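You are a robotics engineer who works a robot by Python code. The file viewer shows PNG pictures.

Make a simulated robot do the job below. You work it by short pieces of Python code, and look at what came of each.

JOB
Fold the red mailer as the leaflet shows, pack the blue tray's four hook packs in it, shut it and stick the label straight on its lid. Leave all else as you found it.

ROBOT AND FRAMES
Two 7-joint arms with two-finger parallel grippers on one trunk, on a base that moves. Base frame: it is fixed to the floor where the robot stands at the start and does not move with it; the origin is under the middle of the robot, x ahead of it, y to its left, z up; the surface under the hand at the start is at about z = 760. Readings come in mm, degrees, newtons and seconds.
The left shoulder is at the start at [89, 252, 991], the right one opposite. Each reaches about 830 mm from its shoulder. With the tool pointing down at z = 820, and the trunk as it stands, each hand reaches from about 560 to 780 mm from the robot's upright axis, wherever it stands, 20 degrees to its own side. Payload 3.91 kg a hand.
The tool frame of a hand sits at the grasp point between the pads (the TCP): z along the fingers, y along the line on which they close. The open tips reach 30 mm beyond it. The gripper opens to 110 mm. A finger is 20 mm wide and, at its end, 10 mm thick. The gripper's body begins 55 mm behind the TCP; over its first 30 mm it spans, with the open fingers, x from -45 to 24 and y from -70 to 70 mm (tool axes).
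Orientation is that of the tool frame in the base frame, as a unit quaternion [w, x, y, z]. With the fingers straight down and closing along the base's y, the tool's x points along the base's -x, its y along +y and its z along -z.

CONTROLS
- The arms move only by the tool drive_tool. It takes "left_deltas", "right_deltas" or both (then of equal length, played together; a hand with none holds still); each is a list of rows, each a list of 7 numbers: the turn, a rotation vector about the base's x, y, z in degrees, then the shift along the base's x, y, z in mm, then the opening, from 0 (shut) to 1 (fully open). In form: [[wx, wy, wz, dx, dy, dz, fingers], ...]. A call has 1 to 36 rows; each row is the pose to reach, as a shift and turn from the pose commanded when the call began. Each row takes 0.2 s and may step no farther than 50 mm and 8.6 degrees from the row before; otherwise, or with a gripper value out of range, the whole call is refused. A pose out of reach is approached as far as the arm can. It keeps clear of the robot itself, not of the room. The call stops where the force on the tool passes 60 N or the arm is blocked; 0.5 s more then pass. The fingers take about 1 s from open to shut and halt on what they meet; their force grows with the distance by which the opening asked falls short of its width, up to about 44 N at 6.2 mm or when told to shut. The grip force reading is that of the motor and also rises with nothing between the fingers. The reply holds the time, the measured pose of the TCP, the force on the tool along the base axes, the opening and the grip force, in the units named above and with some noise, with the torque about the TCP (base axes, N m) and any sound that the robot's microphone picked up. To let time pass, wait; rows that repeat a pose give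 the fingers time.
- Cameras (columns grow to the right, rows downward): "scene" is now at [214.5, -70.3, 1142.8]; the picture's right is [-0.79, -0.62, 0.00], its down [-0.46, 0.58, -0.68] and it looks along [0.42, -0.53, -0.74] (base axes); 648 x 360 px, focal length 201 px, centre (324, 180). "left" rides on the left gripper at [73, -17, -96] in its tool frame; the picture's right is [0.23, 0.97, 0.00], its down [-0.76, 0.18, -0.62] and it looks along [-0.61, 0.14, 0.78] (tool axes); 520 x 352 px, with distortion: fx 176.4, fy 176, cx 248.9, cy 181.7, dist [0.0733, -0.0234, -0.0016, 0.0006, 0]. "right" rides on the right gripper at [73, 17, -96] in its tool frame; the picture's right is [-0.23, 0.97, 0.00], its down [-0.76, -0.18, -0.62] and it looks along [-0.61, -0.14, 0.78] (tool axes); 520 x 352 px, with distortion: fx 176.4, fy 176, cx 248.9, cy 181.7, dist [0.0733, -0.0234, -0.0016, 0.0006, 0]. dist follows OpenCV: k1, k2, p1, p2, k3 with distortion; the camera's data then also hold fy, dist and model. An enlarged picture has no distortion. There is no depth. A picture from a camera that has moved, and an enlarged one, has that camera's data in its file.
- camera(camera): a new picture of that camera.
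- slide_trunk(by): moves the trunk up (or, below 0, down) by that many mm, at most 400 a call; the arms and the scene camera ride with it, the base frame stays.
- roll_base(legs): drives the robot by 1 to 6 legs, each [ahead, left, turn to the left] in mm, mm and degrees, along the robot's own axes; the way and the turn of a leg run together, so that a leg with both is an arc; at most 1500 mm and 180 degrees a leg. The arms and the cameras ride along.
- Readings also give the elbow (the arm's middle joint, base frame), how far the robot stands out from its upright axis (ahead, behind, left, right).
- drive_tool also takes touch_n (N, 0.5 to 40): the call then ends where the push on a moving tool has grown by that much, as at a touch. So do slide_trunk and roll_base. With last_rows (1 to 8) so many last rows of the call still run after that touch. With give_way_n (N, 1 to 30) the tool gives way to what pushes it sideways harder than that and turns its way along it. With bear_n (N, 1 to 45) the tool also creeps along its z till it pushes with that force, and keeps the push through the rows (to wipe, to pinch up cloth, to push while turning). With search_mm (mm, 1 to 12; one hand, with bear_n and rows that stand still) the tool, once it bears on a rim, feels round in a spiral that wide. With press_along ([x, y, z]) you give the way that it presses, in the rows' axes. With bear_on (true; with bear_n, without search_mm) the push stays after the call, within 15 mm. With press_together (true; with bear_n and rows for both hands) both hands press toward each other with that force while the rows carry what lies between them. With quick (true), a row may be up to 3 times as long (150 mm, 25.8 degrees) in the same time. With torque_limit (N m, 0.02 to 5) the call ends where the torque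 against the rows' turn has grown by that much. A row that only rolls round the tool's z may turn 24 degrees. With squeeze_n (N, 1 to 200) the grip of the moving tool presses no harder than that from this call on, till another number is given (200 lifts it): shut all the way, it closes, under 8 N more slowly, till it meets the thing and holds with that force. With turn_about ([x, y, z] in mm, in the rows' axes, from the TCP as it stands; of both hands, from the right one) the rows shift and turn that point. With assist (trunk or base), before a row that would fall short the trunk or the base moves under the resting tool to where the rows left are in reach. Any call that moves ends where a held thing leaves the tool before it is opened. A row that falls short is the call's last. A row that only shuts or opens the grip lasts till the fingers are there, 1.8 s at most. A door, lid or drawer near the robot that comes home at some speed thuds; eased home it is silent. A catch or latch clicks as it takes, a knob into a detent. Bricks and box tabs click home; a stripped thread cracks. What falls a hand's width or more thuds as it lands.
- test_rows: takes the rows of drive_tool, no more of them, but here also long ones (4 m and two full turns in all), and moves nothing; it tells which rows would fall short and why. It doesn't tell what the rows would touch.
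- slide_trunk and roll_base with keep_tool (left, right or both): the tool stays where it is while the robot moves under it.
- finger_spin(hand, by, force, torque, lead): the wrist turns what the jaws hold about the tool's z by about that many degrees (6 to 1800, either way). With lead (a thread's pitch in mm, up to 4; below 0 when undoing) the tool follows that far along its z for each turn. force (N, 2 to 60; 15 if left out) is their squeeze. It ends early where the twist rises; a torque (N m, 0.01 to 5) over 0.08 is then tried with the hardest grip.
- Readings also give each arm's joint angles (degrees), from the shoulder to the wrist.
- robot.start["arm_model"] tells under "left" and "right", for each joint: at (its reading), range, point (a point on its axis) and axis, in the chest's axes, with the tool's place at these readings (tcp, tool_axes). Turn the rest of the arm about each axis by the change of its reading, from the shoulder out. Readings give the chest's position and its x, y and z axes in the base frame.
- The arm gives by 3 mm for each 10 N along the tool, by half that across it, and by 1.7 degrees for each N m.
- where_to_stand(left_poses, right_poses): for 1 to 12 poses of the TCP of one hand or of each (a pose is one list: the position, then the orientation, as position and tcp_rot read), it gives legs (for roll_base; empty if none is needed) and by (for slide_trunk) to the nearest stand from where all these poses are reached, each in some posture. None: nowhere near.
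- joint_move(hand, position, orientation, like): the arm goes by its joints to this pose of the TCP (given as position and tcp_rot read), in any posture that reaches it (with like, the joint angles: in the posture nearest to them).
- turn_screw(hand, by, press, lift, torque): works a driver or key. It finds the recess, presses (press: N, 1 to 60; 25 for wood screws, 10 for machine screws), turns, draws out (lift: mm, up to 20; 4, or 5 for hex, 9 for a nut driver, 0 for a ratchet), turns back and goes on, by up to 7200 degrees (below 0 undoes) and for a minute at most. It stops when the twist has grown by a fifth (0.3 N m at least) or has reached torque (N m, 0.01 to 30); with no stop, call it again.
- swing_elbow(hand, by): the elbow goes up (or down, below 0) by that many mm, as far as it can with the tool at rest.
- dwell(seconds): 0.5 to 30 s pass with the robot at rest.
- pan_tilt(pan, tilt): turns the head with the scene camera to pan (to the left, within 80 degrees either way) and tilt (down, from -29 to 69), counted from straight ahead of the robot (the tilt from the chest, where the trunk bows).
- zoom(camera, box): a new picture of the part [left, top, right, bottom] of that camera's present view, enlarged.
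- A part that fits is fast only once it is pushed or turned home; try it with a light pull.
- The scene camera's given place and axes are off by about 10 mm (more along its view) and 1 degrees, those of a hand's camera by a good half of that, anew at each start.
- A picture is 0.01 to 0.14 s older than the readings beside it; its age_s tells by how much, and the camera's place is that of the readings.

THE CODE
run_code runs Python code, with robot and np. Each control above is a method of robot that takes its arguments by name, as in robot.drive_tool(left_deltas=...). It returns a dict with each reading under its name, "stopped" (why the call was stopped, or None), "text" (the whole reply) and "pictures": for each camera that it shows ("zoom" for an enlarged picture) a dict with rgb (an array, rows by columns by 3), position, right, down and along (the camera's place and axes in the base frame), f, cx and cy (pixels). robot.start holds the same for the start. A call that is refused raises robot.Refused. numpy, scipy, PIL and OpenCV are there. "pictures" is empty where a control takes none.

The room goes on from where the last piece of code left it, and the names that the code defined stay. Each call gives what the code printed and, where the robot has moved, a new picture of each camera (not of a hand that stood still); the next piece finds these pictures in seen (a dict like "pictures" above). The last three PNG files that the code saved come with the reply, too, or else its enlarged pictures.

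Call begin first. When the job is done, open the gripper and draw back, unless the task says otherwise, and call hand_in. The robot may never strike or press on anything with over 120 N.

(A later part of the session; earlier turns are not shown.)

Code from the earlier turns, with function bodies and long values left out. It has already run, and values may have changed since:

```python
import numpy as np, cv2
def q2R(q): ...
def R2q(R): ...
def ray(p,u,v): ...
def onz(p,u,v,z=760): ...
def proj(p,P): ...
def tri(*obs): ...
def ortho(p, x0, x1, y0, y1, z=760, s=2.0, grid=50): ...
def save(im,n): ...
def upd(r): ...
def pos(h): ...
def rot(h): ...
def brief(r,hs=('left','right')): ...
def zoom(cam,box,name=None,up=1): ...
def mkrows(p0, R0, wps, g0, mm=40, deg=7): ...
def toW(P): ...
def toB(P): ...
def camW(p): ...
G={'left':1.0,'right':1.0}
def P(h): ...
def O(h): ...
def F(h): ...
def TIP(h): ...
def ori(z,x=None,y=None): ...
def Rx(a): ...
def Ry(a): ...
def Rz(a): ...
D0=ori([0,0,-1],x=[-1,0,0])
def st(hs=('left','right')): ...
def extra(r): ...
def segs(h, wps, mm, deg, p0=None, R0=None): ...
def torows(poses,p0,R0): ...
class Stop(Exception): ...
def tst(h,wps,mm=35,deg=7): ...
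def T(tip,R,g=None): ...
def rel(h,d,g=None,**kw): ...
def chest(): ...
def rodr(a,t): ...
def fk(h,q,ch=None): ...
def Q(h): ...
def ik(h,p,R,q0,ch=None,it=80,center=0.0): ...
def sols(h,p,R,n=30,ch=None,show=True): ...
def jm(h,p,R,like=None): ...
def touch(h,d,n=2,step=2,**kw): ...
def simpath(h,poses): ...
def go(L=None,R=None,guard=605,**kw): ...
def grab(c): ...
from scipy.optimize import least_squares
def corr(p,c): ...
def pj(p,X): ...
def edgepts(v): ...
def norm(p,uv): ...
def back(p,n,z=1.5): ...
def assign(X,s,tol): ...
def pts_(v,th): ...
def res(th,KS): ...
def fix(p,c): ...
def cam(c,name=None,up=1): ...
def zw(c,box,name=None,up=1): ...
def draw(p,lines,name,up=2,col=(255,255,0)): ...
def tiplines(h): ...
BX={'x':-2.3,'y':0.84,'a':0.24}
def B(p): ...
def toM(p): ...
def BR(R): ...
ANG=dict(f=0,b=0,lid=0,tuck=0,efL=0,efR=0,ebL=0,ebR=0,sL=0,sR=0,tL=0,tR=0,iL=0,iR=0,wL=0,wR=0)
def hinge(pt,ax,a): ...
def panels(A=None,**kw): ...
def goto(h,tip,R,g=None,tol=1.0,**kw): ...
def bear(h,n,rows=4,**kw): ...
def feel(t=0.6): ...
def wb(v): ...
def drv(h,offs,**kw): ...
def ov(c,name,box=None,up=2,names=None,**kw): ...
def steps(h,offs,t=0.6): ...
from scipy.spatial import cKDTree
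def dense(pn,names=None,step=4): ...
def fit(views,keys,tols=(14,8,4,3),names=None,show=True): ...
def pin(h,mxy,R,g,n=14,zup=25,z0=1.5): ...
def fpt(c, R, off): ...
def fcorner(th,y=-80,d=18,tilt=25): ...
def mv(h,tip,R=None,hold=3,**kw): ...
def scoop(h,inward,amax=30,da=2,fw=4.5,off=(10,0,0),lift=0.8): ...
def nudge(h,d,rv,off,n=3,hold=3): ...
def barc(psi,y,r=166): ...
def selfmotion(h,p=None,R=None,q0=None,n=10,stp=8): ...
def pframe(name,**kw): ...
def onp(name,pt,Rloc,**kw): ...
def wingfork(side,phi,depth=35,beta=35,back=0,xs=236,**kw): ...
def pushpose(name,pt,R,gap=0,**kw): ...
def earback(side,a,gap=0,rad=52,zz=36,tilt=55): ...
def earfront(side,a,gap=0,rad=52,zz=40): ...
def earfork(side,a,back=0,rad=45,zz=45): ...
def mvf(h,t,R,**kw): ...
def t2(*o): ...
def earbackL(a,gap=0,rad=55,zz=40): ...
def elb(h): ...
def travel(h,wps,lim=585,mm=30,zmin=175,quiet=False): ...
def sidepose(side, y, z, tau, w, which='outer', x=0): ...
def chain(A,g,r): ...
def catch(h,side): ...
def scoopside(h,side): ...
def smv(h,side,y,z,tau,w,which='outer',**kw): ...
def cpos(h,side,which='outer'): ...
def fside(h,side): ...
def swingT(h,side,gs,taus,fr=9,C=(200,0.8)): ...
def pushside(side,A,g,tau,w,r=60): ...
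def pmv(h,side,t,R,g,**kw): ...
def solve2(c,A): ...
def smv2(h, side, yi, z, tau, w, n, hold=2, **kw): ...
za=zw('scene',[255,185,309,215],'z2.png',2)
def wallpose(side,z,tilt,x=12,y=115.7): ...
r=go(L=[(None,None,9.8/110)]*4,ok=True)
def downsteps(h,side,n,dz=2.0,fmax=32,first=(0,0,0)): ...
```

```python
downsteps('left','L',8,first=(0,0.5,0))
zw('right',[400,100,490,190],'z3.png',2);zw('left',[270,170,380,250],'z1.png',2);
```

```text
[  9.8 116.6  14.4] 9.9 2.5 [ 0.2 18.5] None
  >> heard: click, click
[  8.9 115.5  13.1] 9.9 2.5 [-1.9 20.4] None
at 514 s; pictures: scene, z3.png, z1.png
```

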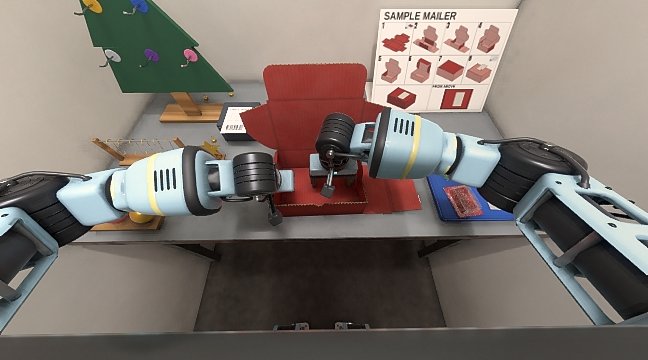

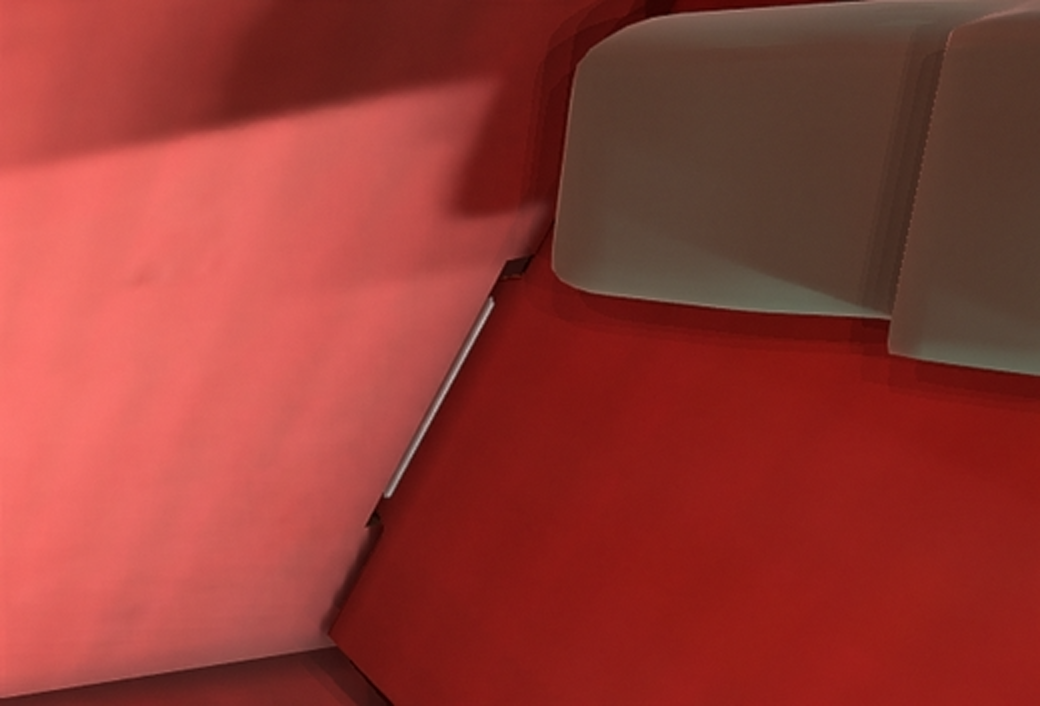

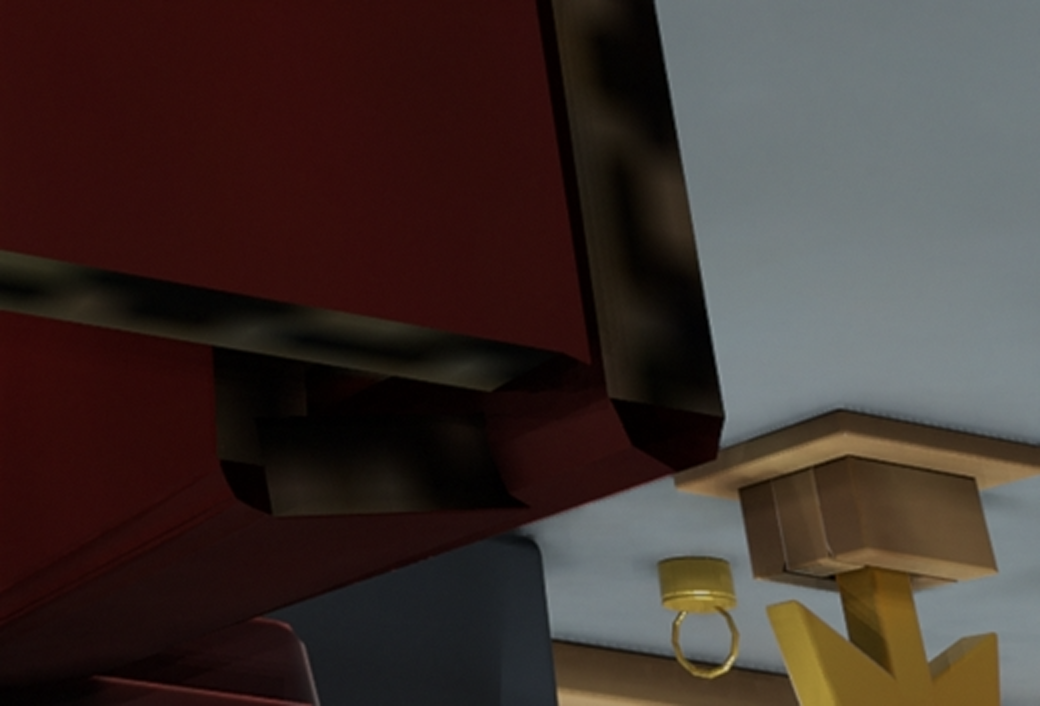

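```python
go(L=[(None,None,0.25)]*4,ok=True,quiet=True)
go(L=[T(*wallpose('L',30,22),0.25),T(*wallpose('L',60,8),0.25),T(*wallpose('L',115,0,x=0),0.25)],mm=8,ok=True)
zw('right',[360,60,520,230],'z3.png',2);ov('left','z1.png');
```

```text
t=519.7 stopped=None
 L tcp=[-21.5 122.6 131.2] tip=[-20.7 122.6 101.2] z=[ 0.03  0.   -1.  ] x=[-1.   -0.02 -0.03] F=[ 0.1 -0.5 -0.2] w=27.7 gf=0.1 elb=[-150.  402.  288.] out=[533.0, 291.0, 467.0, 380.0]
at 520 s; pictures: scene, left, z3.png, z1.png
```

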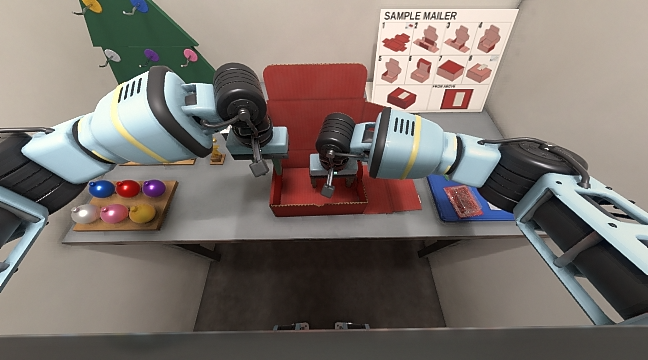

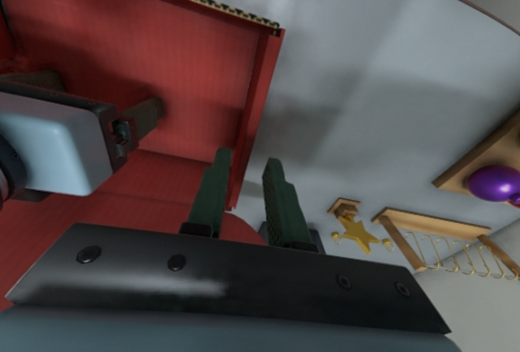

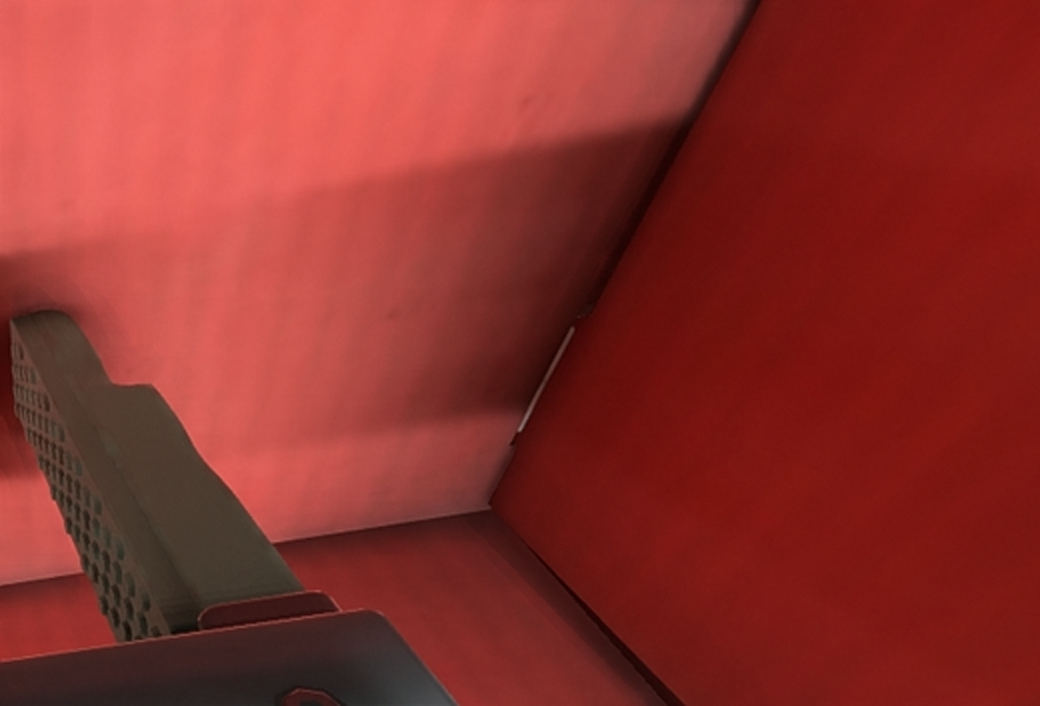

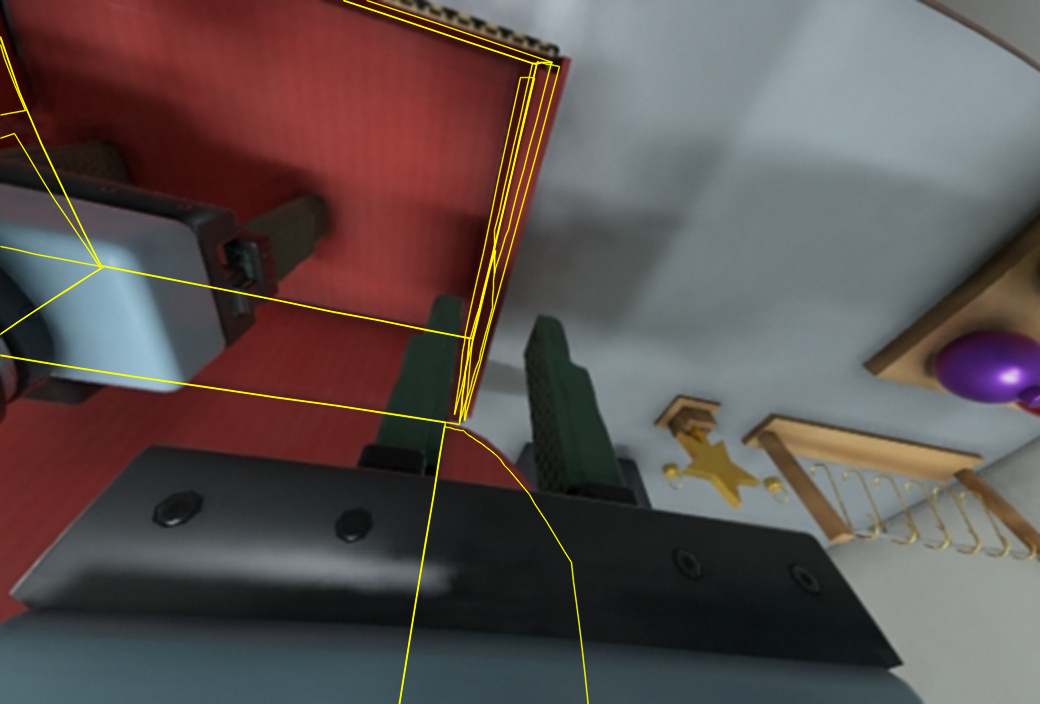

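```python
go(R=[T(B([10,-40,110]),BR(Ry(-4)*D0),0.8),T(B([-15,-190,125]),BR(D0),1)],mm=25)
go(L=[T(B([8,42,110]),BR(Ry(-4)*D0),0.75)],quiet=True)
pin('left',[12,42],BR(Ry(-4)*D0),0.75,n=26,zup=20,z0=2.5)
ANG.update(sL=89,tL=90,iL=90)
z=zw('scene',[180,30,470,255]);pr=cam('right');fit([z,pr],['x','y','a','b'],tols=(8,4));draw(z,panels().values(),'z2.png')
catch('right','R')
ov('right','z1.png',[100,100,280,220]);
```

```text
t=522.6 stopped=None
 R tcp=[ -28.  -183.5  142.6] tip=[ -28.1 -183.5  112.6] z=[-0. -0. -1.] x=[-1.   -0.03  0.  ] F=[ 0.4  0.4 -0.4] w=109.7 gf=0.0 elb=[-178. -452.  316.] out=[521.0, 290.0, 467.0, 525.0]
  >> stopped in row 5 (left hand): the force on the tool changed by as much as was asked; the commanded pose now lies on the row's line, as far along as the tool got
t=526.9 stopped=stopped in row 5 (left hand): the force on the tool changed by as much as was asked; the commanded pose now lies on the row's line, as far along as the tool got
 L tcp=[-10.1  49.2  33.1] tip=[-7.8 49.1  3.2] z=[ 0.08 -0.   -1.  ] x=[-1.   -0.02 -0.08] F=[ 0.1 -0.1 -0.1] w=82.2 gf=0.0 elb=[-140.  338.  245.] out=[529.0, 290.0, 396.0, 525.0]
t=528.0 stopped=None
 L tcp=[-10.2  49.4  33.5] tip=[-7.9 49.5  3.6] z=[ 0.08  0.   -1.  ] x=[-1.   -0.03 -0.08] F=[-3.6  3.7 25.7] w=82.4 gf=0.9 elb=[-137.  334.  248.] out=[529.0, 291.0, 394.0, 525.0]
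{'x': -21.1, 'y': 5.7, 'a': 1.9, 'b': 85.9} n 1348 med 0.63
t=531.2 stopped=None
 R tcp=[ -12.  -230.6   38.7] tip=[ -12.2 -229.2    8.7] z=[-0.    0.04 -1.  ] x=[-1.   -0.03  0.  ] F=[ 0.6 -0.4 -0.1] w=109.7 gf=0.1 elb=[-207. -474.  275.] out=[538.0, 291.0, 394.0, 546.0]
  >> stopped in row 6 (right hand): the force on the tool changed by as much as was asked; the commanded pose now lies on the row's line, as far along as the tool got
t=532.9 stopped=stopped in row 6 (right hand): the force on the tool changed by as much as was asked; the commanded pose now lies on the row's line, as far along as the tool got
 R tcp=[ -13.3 -232.1   33.1] tip=[ -13.5 -230.8    3.1] z=[-0.01  0.04 -1.  ] x=[-1.   -0.03  0.  ] F=[-0.4 -1.1  0. ] w=109.8 gf=0.3 elb=[-207. -471.  271.] out=[538.0, 291.0, 394.0, 544.0]
[  -0.6 -291.5    0.8]
t=534.9 stopped=None
 R tcp=[ -12.7 -221.    32. ] tip=[ -12.9 -220.1    2. ] z=[-0.    0.03 -1.  ] x=[-1.   -0.03  0.  ] F=[ 0.2 -6.   3.3] w=109.8 gf=0.5 elb=[-207. -463.  267.] out=[537.0, 291.0, 394.0, 537.0]
FL [-2.7  5.6 24.7] FR [ 0.1 -5.6  2.3]
[   0.2 -280.7    0.1]
at 536 s; pictures: scene, right, left, z2.png, z1.png
```

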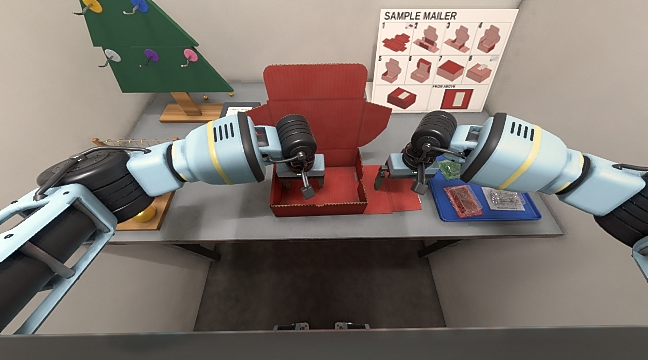

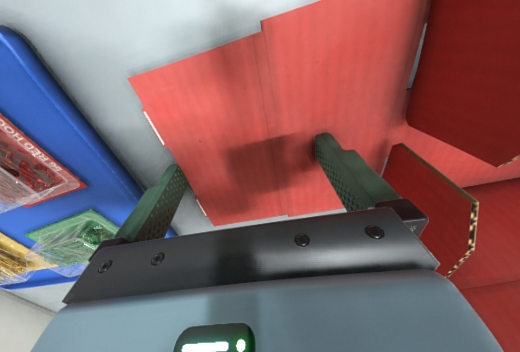

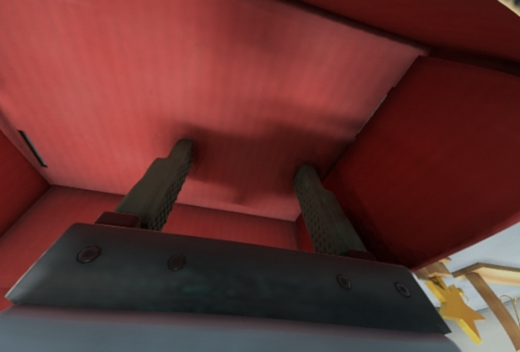

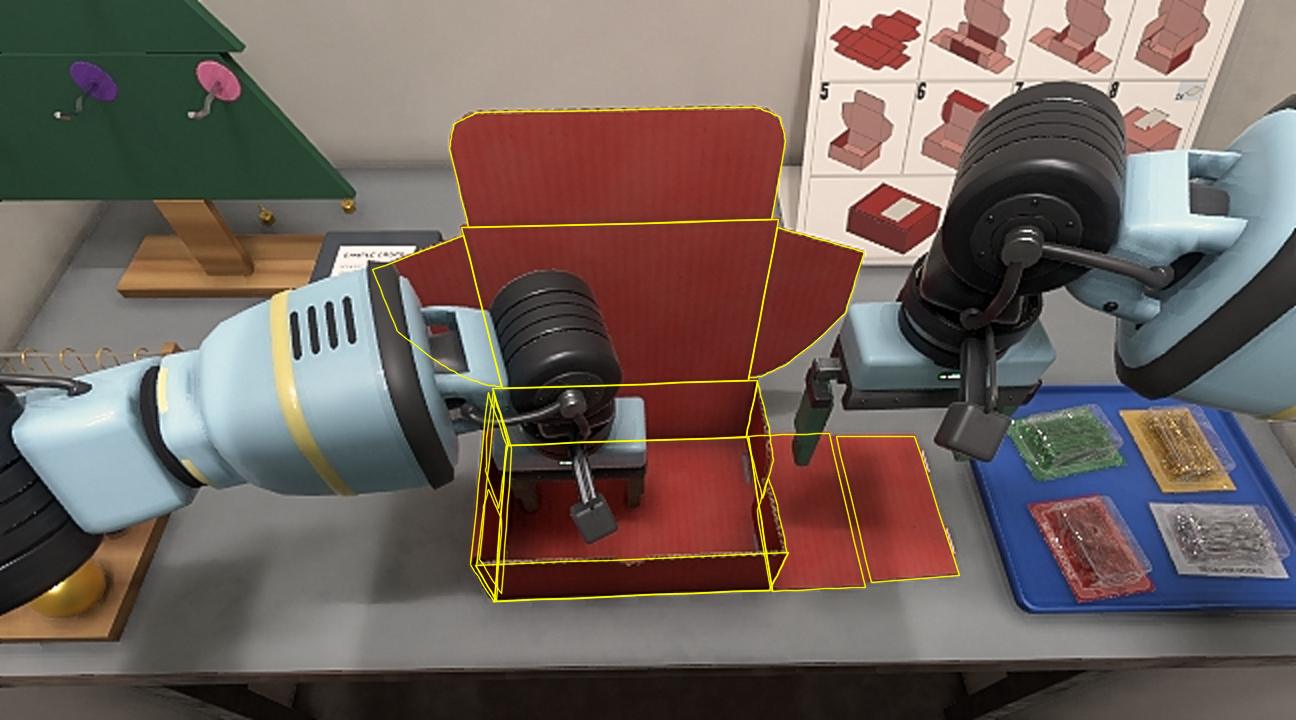

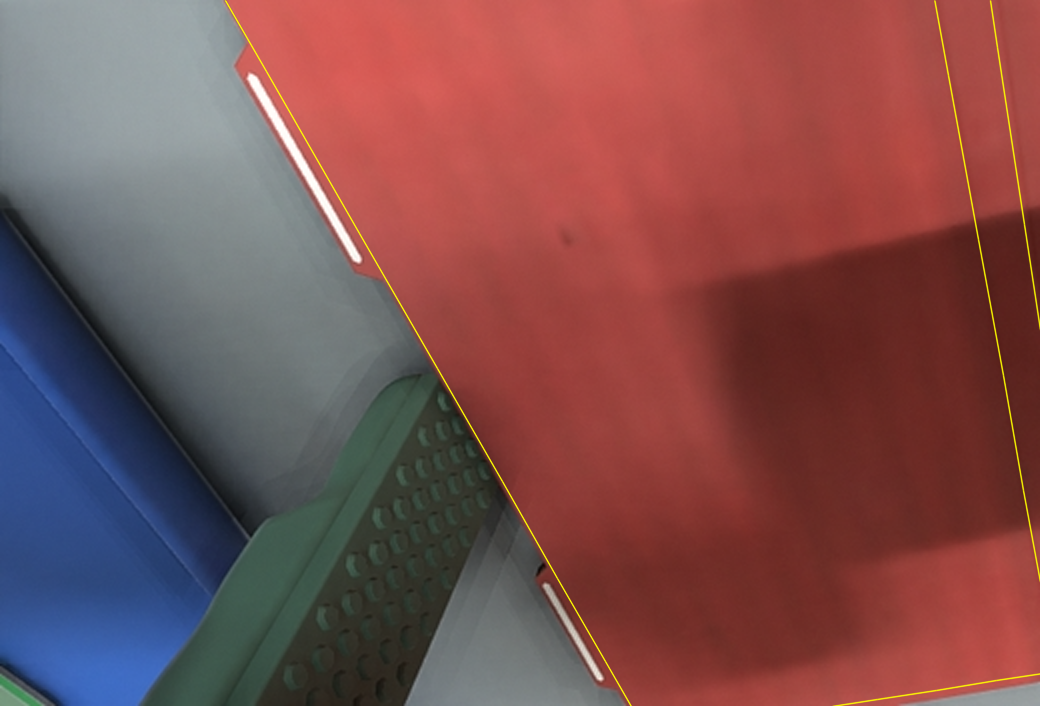

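```python
h,side,s='right','R',-1;Rm=Rz(BX['a'])
for dy,dz,da,n in[(0.4,2.2,3,3)]*4:
    nudge(h,Rm.apply([0,-s*dy,dz]),Rm.apply([-s*da,0,0]),[0,s*55,0],n=n,hold=3)
ok_=swingT('right','R',[11,17,24,31,38,45,52,59,66],[16,18,18,18,18,18,18,18,17],fr=8)
zw('right',[100,80,300,220],'z1.png',2);st()
```

```text
c [  -0.4 -280.5    1.5] F [ 0.9 -6.5  0.3] other [-3.8  6.5 25.1] None
c [  -0.7 -280.9    2.8] F [ 0.7 -7.   0.1] other [-3.4  6.3 25.1] None
c [  -0.5 -280.2    5.7] F [ 0.6 -6.7  0.4] other [-3.6  6.7 24.7] None
c [   0.3 -279.8    8.9] F [ 0.9 -7.  -0. ] other [-3.7  6.5 25.2] None
gam 6 rho 80.1 frad 7.0 M 60 | c [   0.1 -279.    14.7] F [-0.8 -9.2  0.7] other [-3.1  6.7 24.9] None
gam 10 rho 80.1 frad 9.1 M 73 | c [   1.2 -277.    26.7] F [ 0.8 -6.9  1. ] other [-3.3  6.5 24.8] None
gam 19 rho 81.2 frad 6.9 M 101 | c [  -0.2 -271.5   32.7] F [-0.2 -6.4  1.8] other [-3.3  6.7 24.8] None
gam 24 rho 78.2 frad 6.6 M 76 | c [   0.1 -265.4   41.3] F [ 0.1 -4.1  1.3] other [-2.9  6.2 24.8] None
gam 32 rho 76.8 frad 4.2 M 77 | c [   2.  -260.7   47.9] F [ 0.3 -3.3  0.5] other [-3.   5.9 25.1] None
gam 38 rho 76.8 frad 2.9 M 126 | c [  -0.5 -252.6   52.3] F [ 0.4 -2.6  0.6] other [-3.2  5.7 24.6] None
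gam 44 rho 73.5 frad 2.3 M 106 | hold lost
t=548.7 stopped=None
 L tcp=[-9.9 49.2 33.5] tip=[-7.6 49.3  3.6] z=[ 0.08  0.   -1.  ] x=[-1.   -0.03 -0.08] F=[-3.5  6.6 25. ] w=82.4 gf=0.8 elb=[-137.  334.  248.]
 R tcp=[ -14.4 -203.8   97.9] tip=[ -14.8 -194.5   69.4] z=[-0.01  0.31 -0.95] x=[-1.   -0.03  0.  ] F=[-0.6 -3.7  1.2] w=109.8 gf=0.4 elb=[-222. -486.  286.] out=[538.0, 291.0, 393.0, 566.0]
at 549 s; pictures: scene, right, z1.png
```

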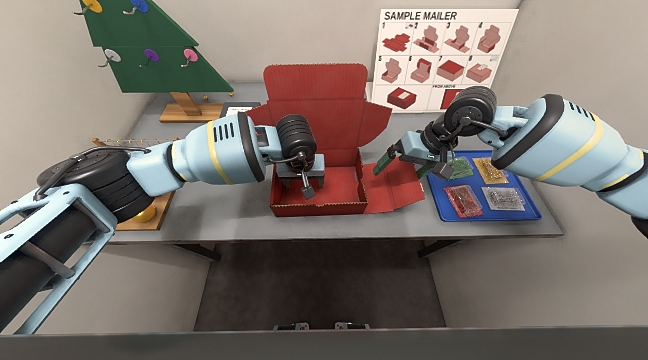

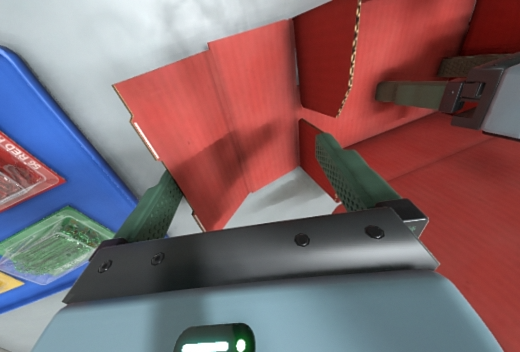

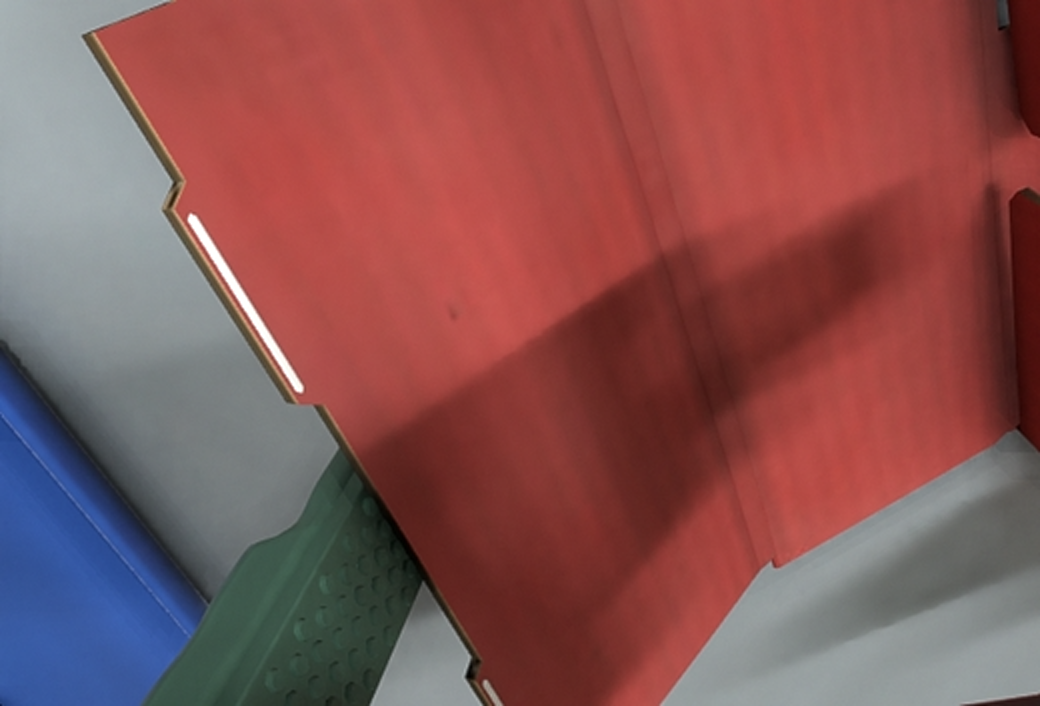

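```python
st()
print(ANG)
```

```text
t=548.7 stopped=None
 L tcp=[-9.9 49.2 33.5] tip=[-7.6 49.3  3.6] z=[ 0.08  0.   -1.  ] x=[-1.   -0.03 -0.08] F=[-3.5  6.6 25. ] w=82.4 gf=0.8 elb=[-137.  334.  248.]
 R tcp=[ -14.4 -203.8   97.9] tip=[ -14.8 -194.5   69.4] z=[-0.01  0.31 -0.95] x=[-1.   -0.03  0.  ] F=[-0.6 -3.7  1.2] w=109.8 gf=0.4 elb=[-222. -486.  286.] out=[538.0, 291.0, 393.0, 566.0]
{'f': 89, 'b': 85.86638393785807, 'lid': -0.9805782843197285, 'tuck': -0.0016945413557495558, 'efL': 90, 'efR': 91, 'ebL': 88, 'ebR': 86.5, 'sL': 89, 'sR': 0, 'tL': 90, 'tR': 0, 'iL': 90, 'iR': 0, 'wL': 0, 'wR': -4.38872109812617}
at 549 s; pictures: none, as the robot has not moved
```

```python
p=cam('scene','a.png',2);p=cam('right','b.png',2);p=cam('left','c.png',2)
```

```text
at 549 s; pictures: a.png, b.png, c.png
```

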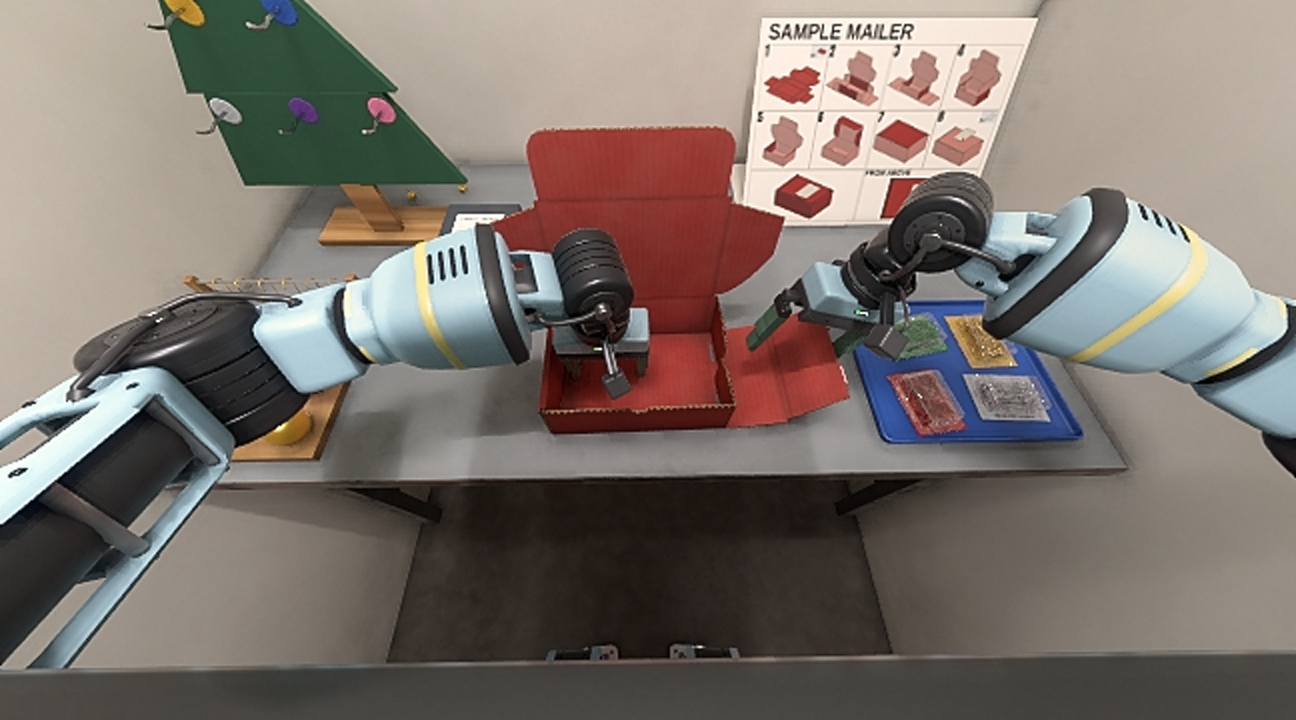

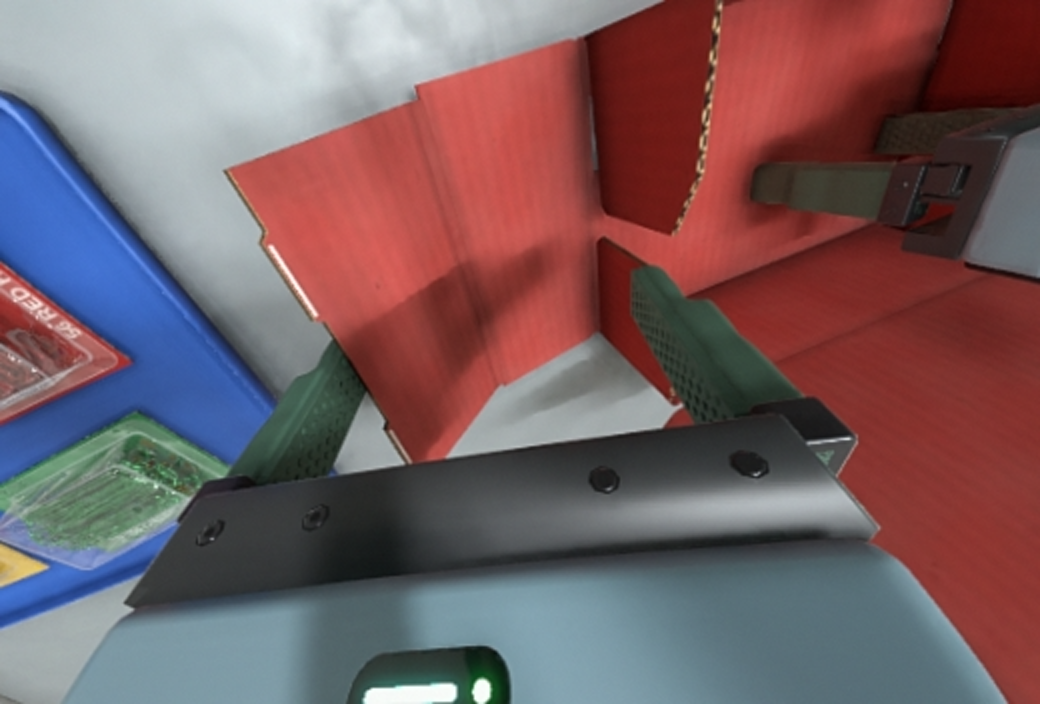

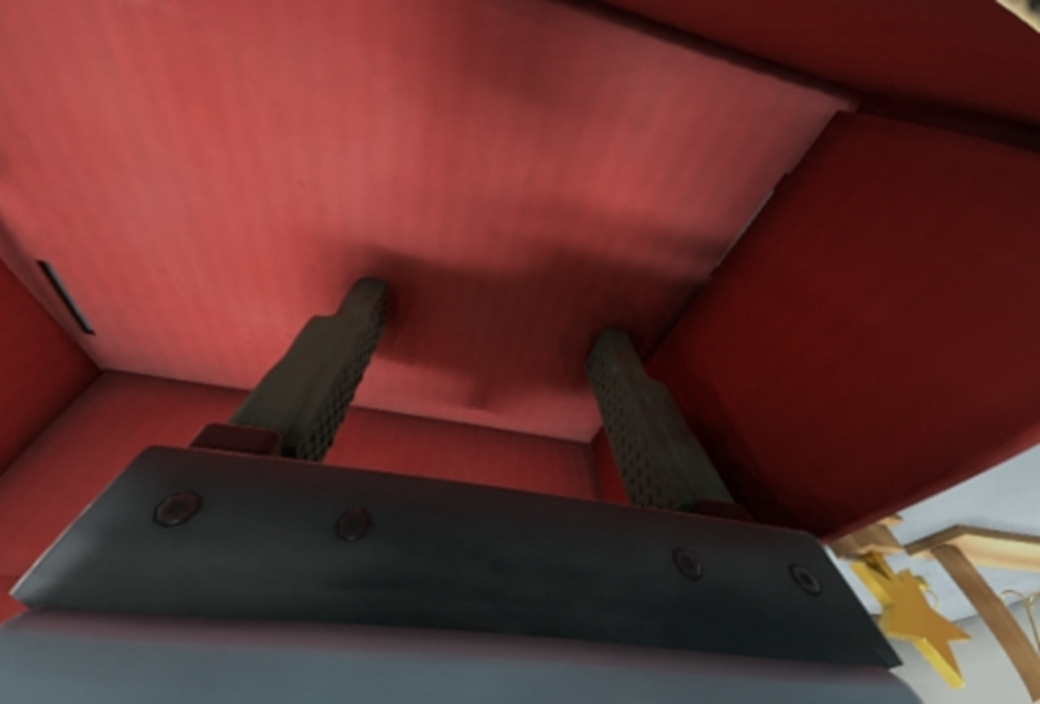

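```python
ANG.update(sR=8,tR=20,iR=20)
vs=[cam('right'),zw('scene',[300,100,460,230])]
fit(vs,['sR','tR','iR'],tols=(10,6,4,3),names=['sR','iR'])
pn=panels()
draw(vs[0],[pn['sR'],pn['iR'],pn['efR'],pn['ebR']],'a.png',2);draw(vs[1],[pn['sR'],pn['iR']],'b.png',1)
c=cpos('right','R');A=ANG['sR'];g=ANG['tR']+ANG['iR'];e0=chain(A,g,0);u=(chain(A,g,1)-e0)
print(c,'r',(c-e0)@u,'off',(c-e0)@np.array([u[1],-u[0]]),chain(A,g,77))
```

```text
{'sR': 15.1, 'tR': -16.9, 'iR': 47.7} n 608 med 0.72
[252.5  52.3] r 56.46660699435419 off 18.39480611000144 [253.6  79.9]
at 549 s; pictures: a.png, b.png
```

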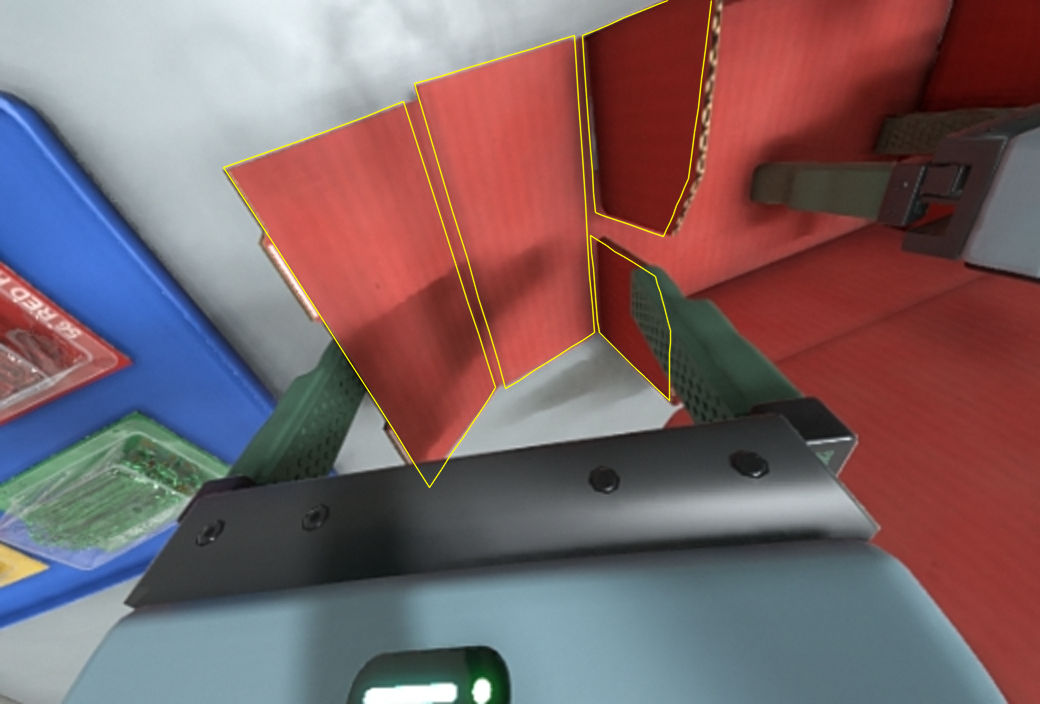

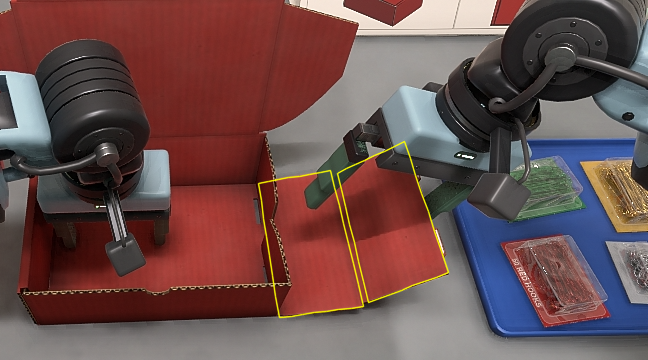

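```python
def fitside(vs,side,free=('y',),A0=None,g0=None,tols=(10,6,4,3),names=None):
    E=[edgepts(v) for v in vs];names=names or ['s'+side,'i'+side]
    def setp(x):
        ANG['s'+side]=x[0];ANG['t'+side]=ANG['i'+side]=x[1]/2
        for k,v in zip(free,x[2:]): BX[k]=float(v)
    x=np.array([ANG['s'+side] if A0 is None else A0,ANG['t'+side]+ANG['i'+side] if g0 is None else g0]+[BX[k] for k in free],float);x0=x.copy()
    for tol in tols:
        setp(x);X,Xt=dense(panels(),names);As=[]
        for v,e in zip(vs,E):
            uv=np.stack(pj(v,X),1);ut=np.stack(pj(v,Xt),1);d,i=cKDTree(uv).query(e)
            sc=np.linalg.norm(X[i]-v['position'],axis=1)/v['f'];k=d*sc<tol+2
            t=(ut-uv)[i[k]];t/=np.linalg.norm(t,axis=1)[:,None]+1e-9
            As.append((i[k],e[k],np.stack([-t[:,1],t[:,0]],1)*sc[k][:,None]))
        def rs(x):
            setp(x);X,_=dense(panels(),names)
            return np.concatenate([((np.stack(pj(v,X[i]),1)-e)*n).sum(1) for v,(i,e,n) in zip(vs,As)]+[(x-x0)*0.02])
        o=least_squares(rs,x,loss='cauchy',f_scale=max(1,tol/4),max_nfev=8);x=o.x
    setp(x);print(np.round(x,1),len(o.fun),np.round(np.median(np.abs(o.fun)),2));return x
BX0=dict(BX)
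x=fitside(vs,'R',('x','y','a'),12,32,names=['sR','iR','f','efR','floor'])
pn=panels()
draw(vs[0],[pn['sR'],pn['iR'],pn['efR'],pn['ebR']],'a.png',2);draw(vs[1],[pn['sR'],pn['iR'],pn['f'],pn['efR']],'b.png',2)
c=cpos('right','R');A,g=x[:2];print(c,chain(A,g,77),BX)
```

```text
[ 13.1  30.6 -19.6   6.8   1.6] 894 0.28
[253.6  52.3] [256.4  75. ] {'x': -19.563584739415937, 'y': 6.830654223325943, 'a': 1.5990747656833284}
at 549 s; pictures: a.png, b.png
```

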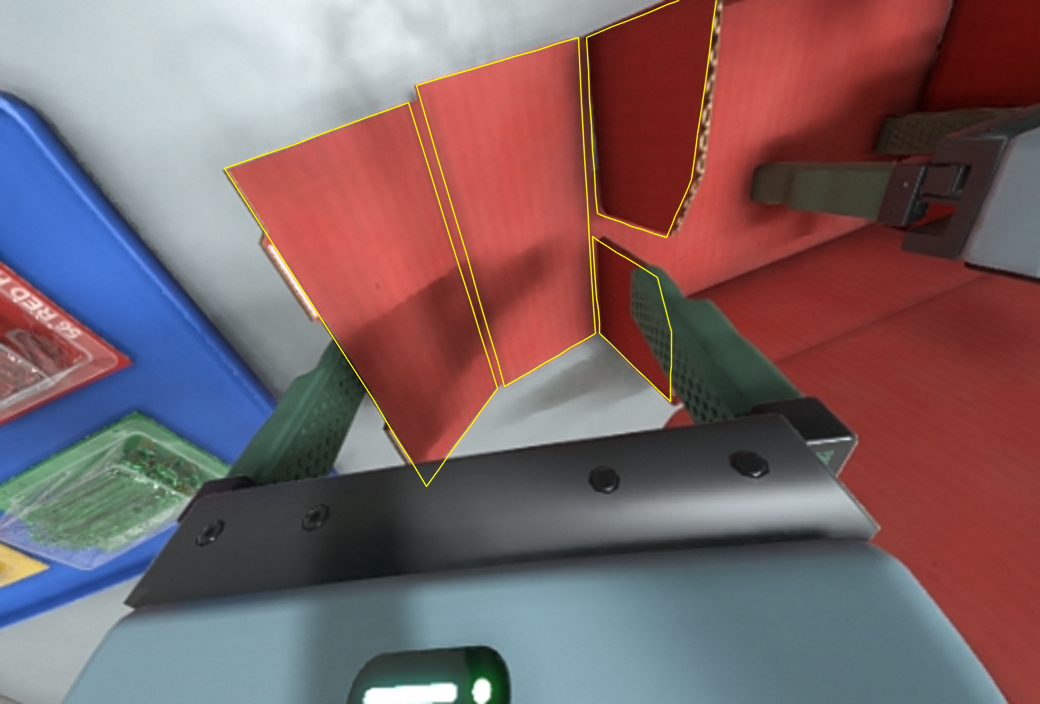

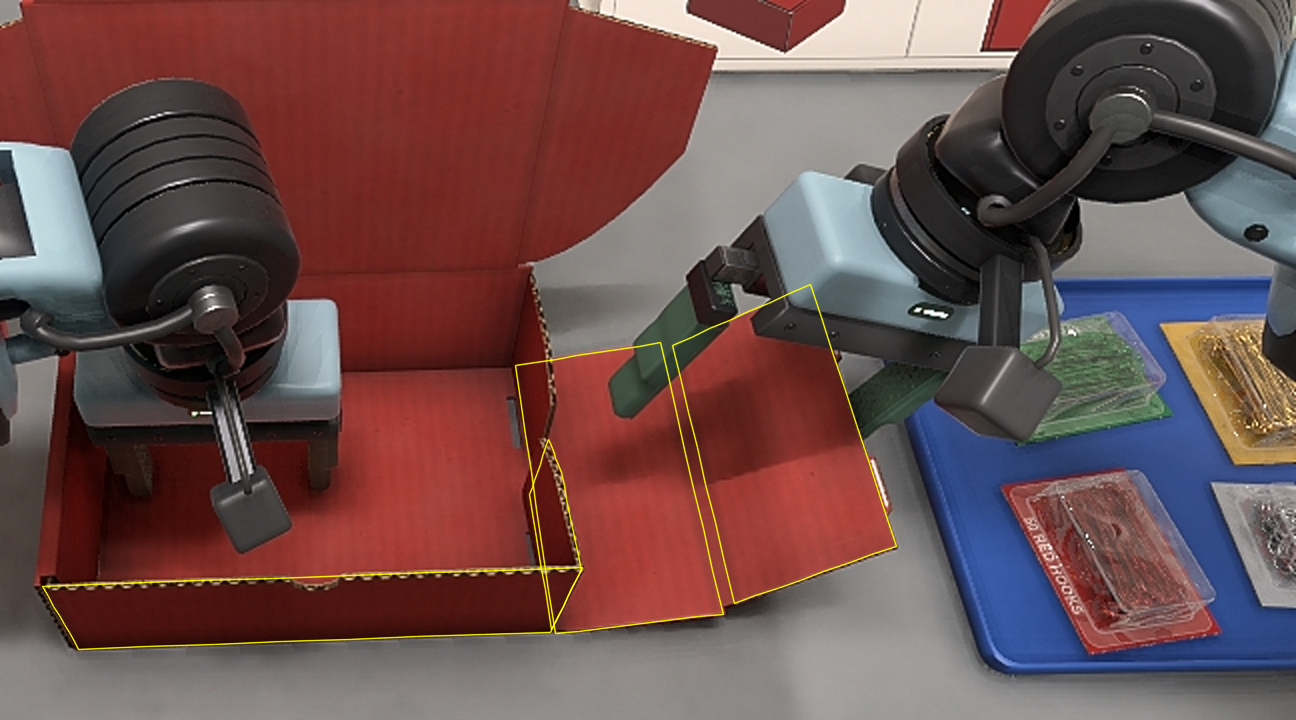

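```python
BX.update(x=-20.3,y=6.3,a=1.75)
def opath(A,g,tau=18,r=54):
    th=A+g;n=np.array([np.sin(np.radians(th)),-np.cos(np.radians(th))])
    if th<90-tau: return chain(A,g,77)+1*n-(77-r)*np.array([np.sin(np.radians(tau)),np.cos(np.radians(tau))])
    return chain(A,g,r)+1*n
print(opath(13,31),cpos('right','R'))
dd=cpos('right','R')-opath(13,31)
for A,g,w in[(13,38,100),(13,45,90),(14,52,80),(15,59,70),(17,67,60),(20,75,50)]:
    c=opath(A,g)+dd*0.8;print(A,g,end=' ')
    r=smv('right','R',c[0],c[1],18,w,mm=3)
    if r['stopped']: break
vs=[cam('right'),zw('scene',[300,100,460,230])]
x=fitside(vs,'R',(),A,g)
pn=panels()
draw(vs[0],[pn['sR'],pn['iR'],pn['efR'],pn['ebR']],'a.png',2);draw(vs[1],[pn['sR'],pn['iR'],pn['f'],pn['efR']],'b.png',2)
```

```text
[249.7  52.6] [253.1  52.3]
13 38 c [   0.6 -243.6   59.3] w 100.4 gf 1.3 F [-0.4 -2.5  0.5] other [-2.4  5.9 24.7] None [393.0, 564.0] 287
13 45 c [  -0.5 -239.    66.1] w 89.9 gf 1.1 F [ 0.9 -1.4  0.4] other [-2.9  5.5 25.3] None [393.0, 564.0] 287
14 52 c [   0.  -228.1   70.2] w 80.2 gf 1.1 F [-1.6 -2.4  1. ] other [-2.8  5.7 24.7] None [393.0, 560.0] 290
15 59 c [   0.1 -218.4   77.3] w 70.5 gf 0.8 F [-1.6 -2.1  0.6] other [-2.6  5.4 24.8] None [393.0, 558.0] 289
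17 67 c [   0.4 -206.9   83.5] w 60.1 gf 0.4 F [ 0.4 -2.9  1. ] other [-2.6  5.5 25. ] None [393.0, 554.0] 291
20 75 c [  -0.4 -195.8   87.1] w 50.8 gf 0.6 F [ 0.6 -2.5  1.4] other [-2.5  5.9 24.7] None [393.0, 550.0] 288
[27.8 62.4] 325 0.51
at 555 s; pictures: scene, right, a.png, b.png
```

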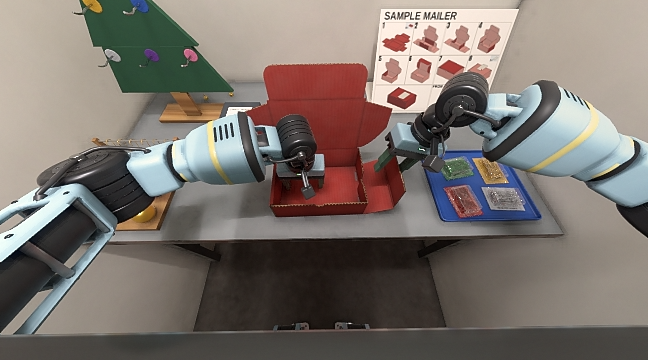

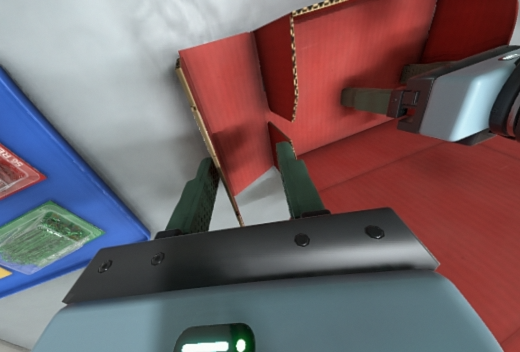

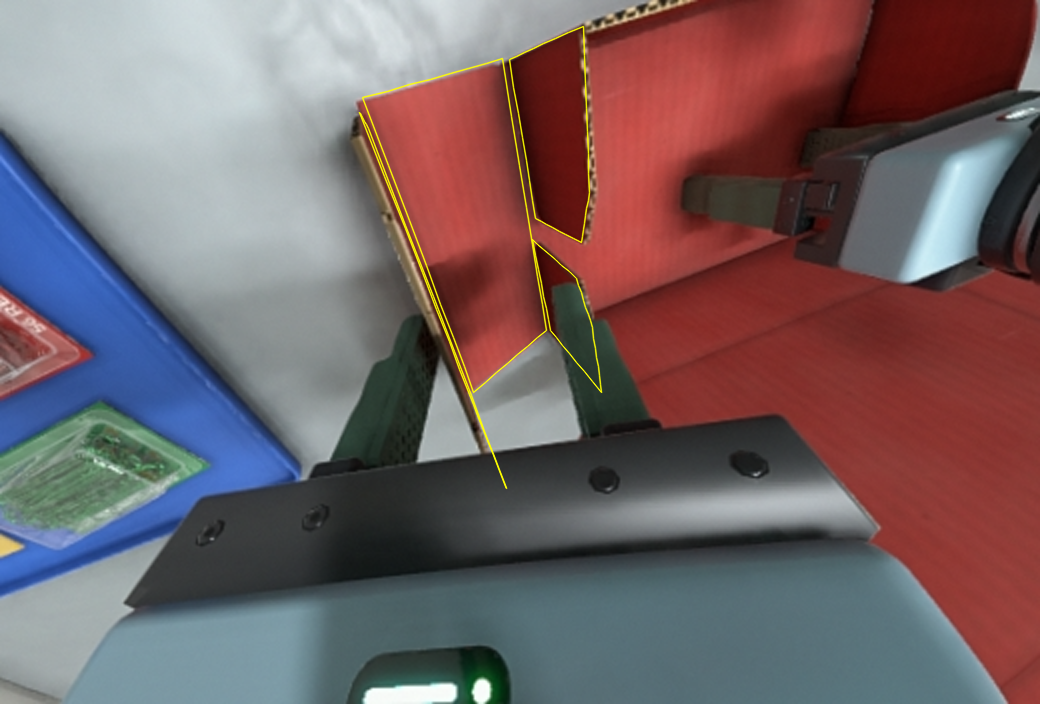

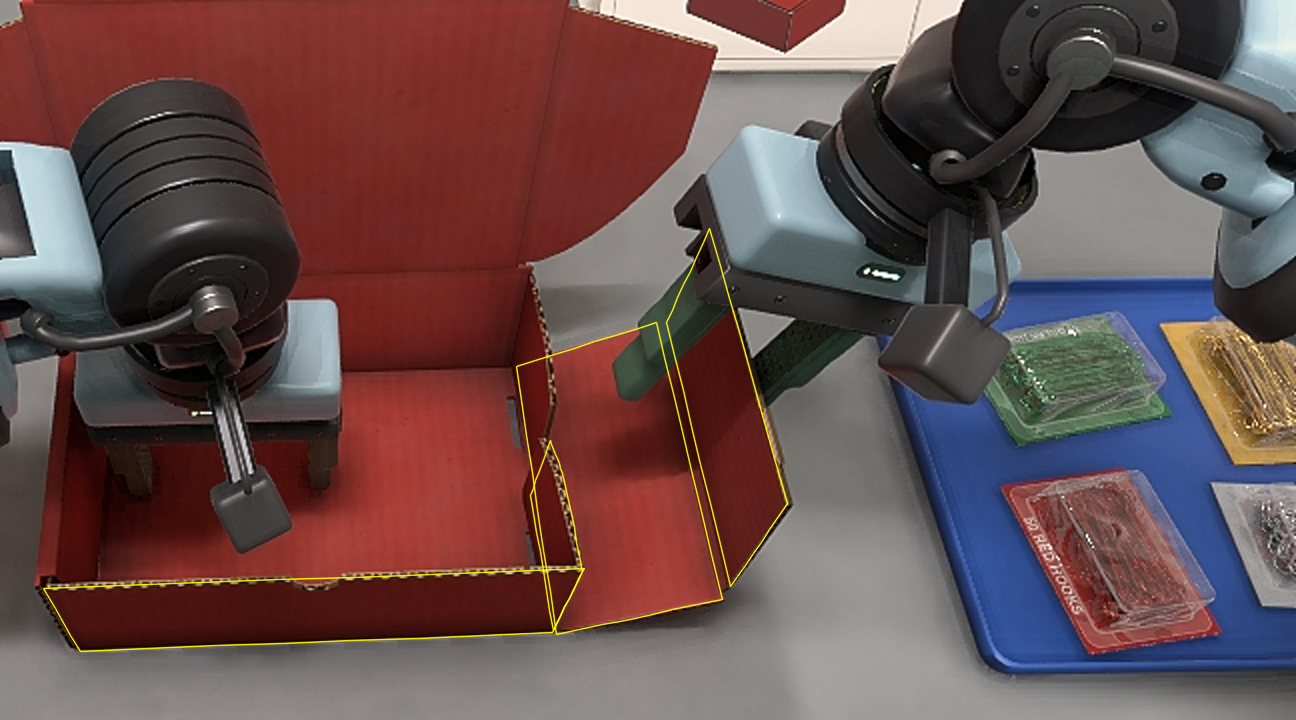

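```python
dd=cpos('right','R')-opath(27.8,62.4,r=44);print(dd)
for A,g,w in[(30,71,50),(33,80,50),(38,88,50),(45,95,50),(53,100,50),(60,104,50)]:
    c=opath(A,g,r=44)+dd;print(A,g,end=' ')
    r=smv('right','R',c[0],c[1],18,w,mm=3)
    if r['stopped']: break
vs=[cam('right'),zw('scene',[300,100,460,230])]
x=fitside(vs,'R',(),A,g)
pn=panels()
draw(vs[0],[pn['sR'],pn['iR'],pn['efR'],pn['ebR']],'a.png',2);draw(vs[1],[pn['sR'],pn['iR'],pn['f'],pn['efR']],'b.png',2)
```

```text
[ 3.7 -0.2]
30 71 c [   0.9 -183.3   88.2] w 50.8 gf 0.5 F [ 0.2 -2.1  1.1] other [-3.1  5.6 24.8] None [393.0, 544.0] 290
33 80 c [  -0.4 -174.8   90.9] w 50.1 gf 1.1 F [ 0.8 -2.2  1.3] other [-2.9  5.5 24.9] None [393.0, 538.0] 288
38 88 c [  -1.4 -160.    92.8] w 50.1 gf 1.2 F [ 0.3 -1.7  1.3] other [-2.9  5.6 24.3] None [393.0, 529.0] 286
45 95 c [   1.3 -145.8   92.3] w 50.1 gf 0.9 F [ 0.7 -1.2  0.8] other [-2.8  5.3 24.5] None [393.0, 516.0] 284
53 100 c [  -1.  -129.2   91.7] w 50.1 gf 0.5 F [ 0.7 -1.2  1.2] other [-2.9  5.  24.1] None [393.0, 505.0] 285
60 104 c [   2.  -116.5   87.2] w 50.1 gf 0.4 F [-1.  -1.5  1.9] other [-2.5  5.  24.1] None [393.0, 494.0] 281
[ 53.4 108.1] 332 0.41
at 565 s; pictures: scene, right, a.png, b.png
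```

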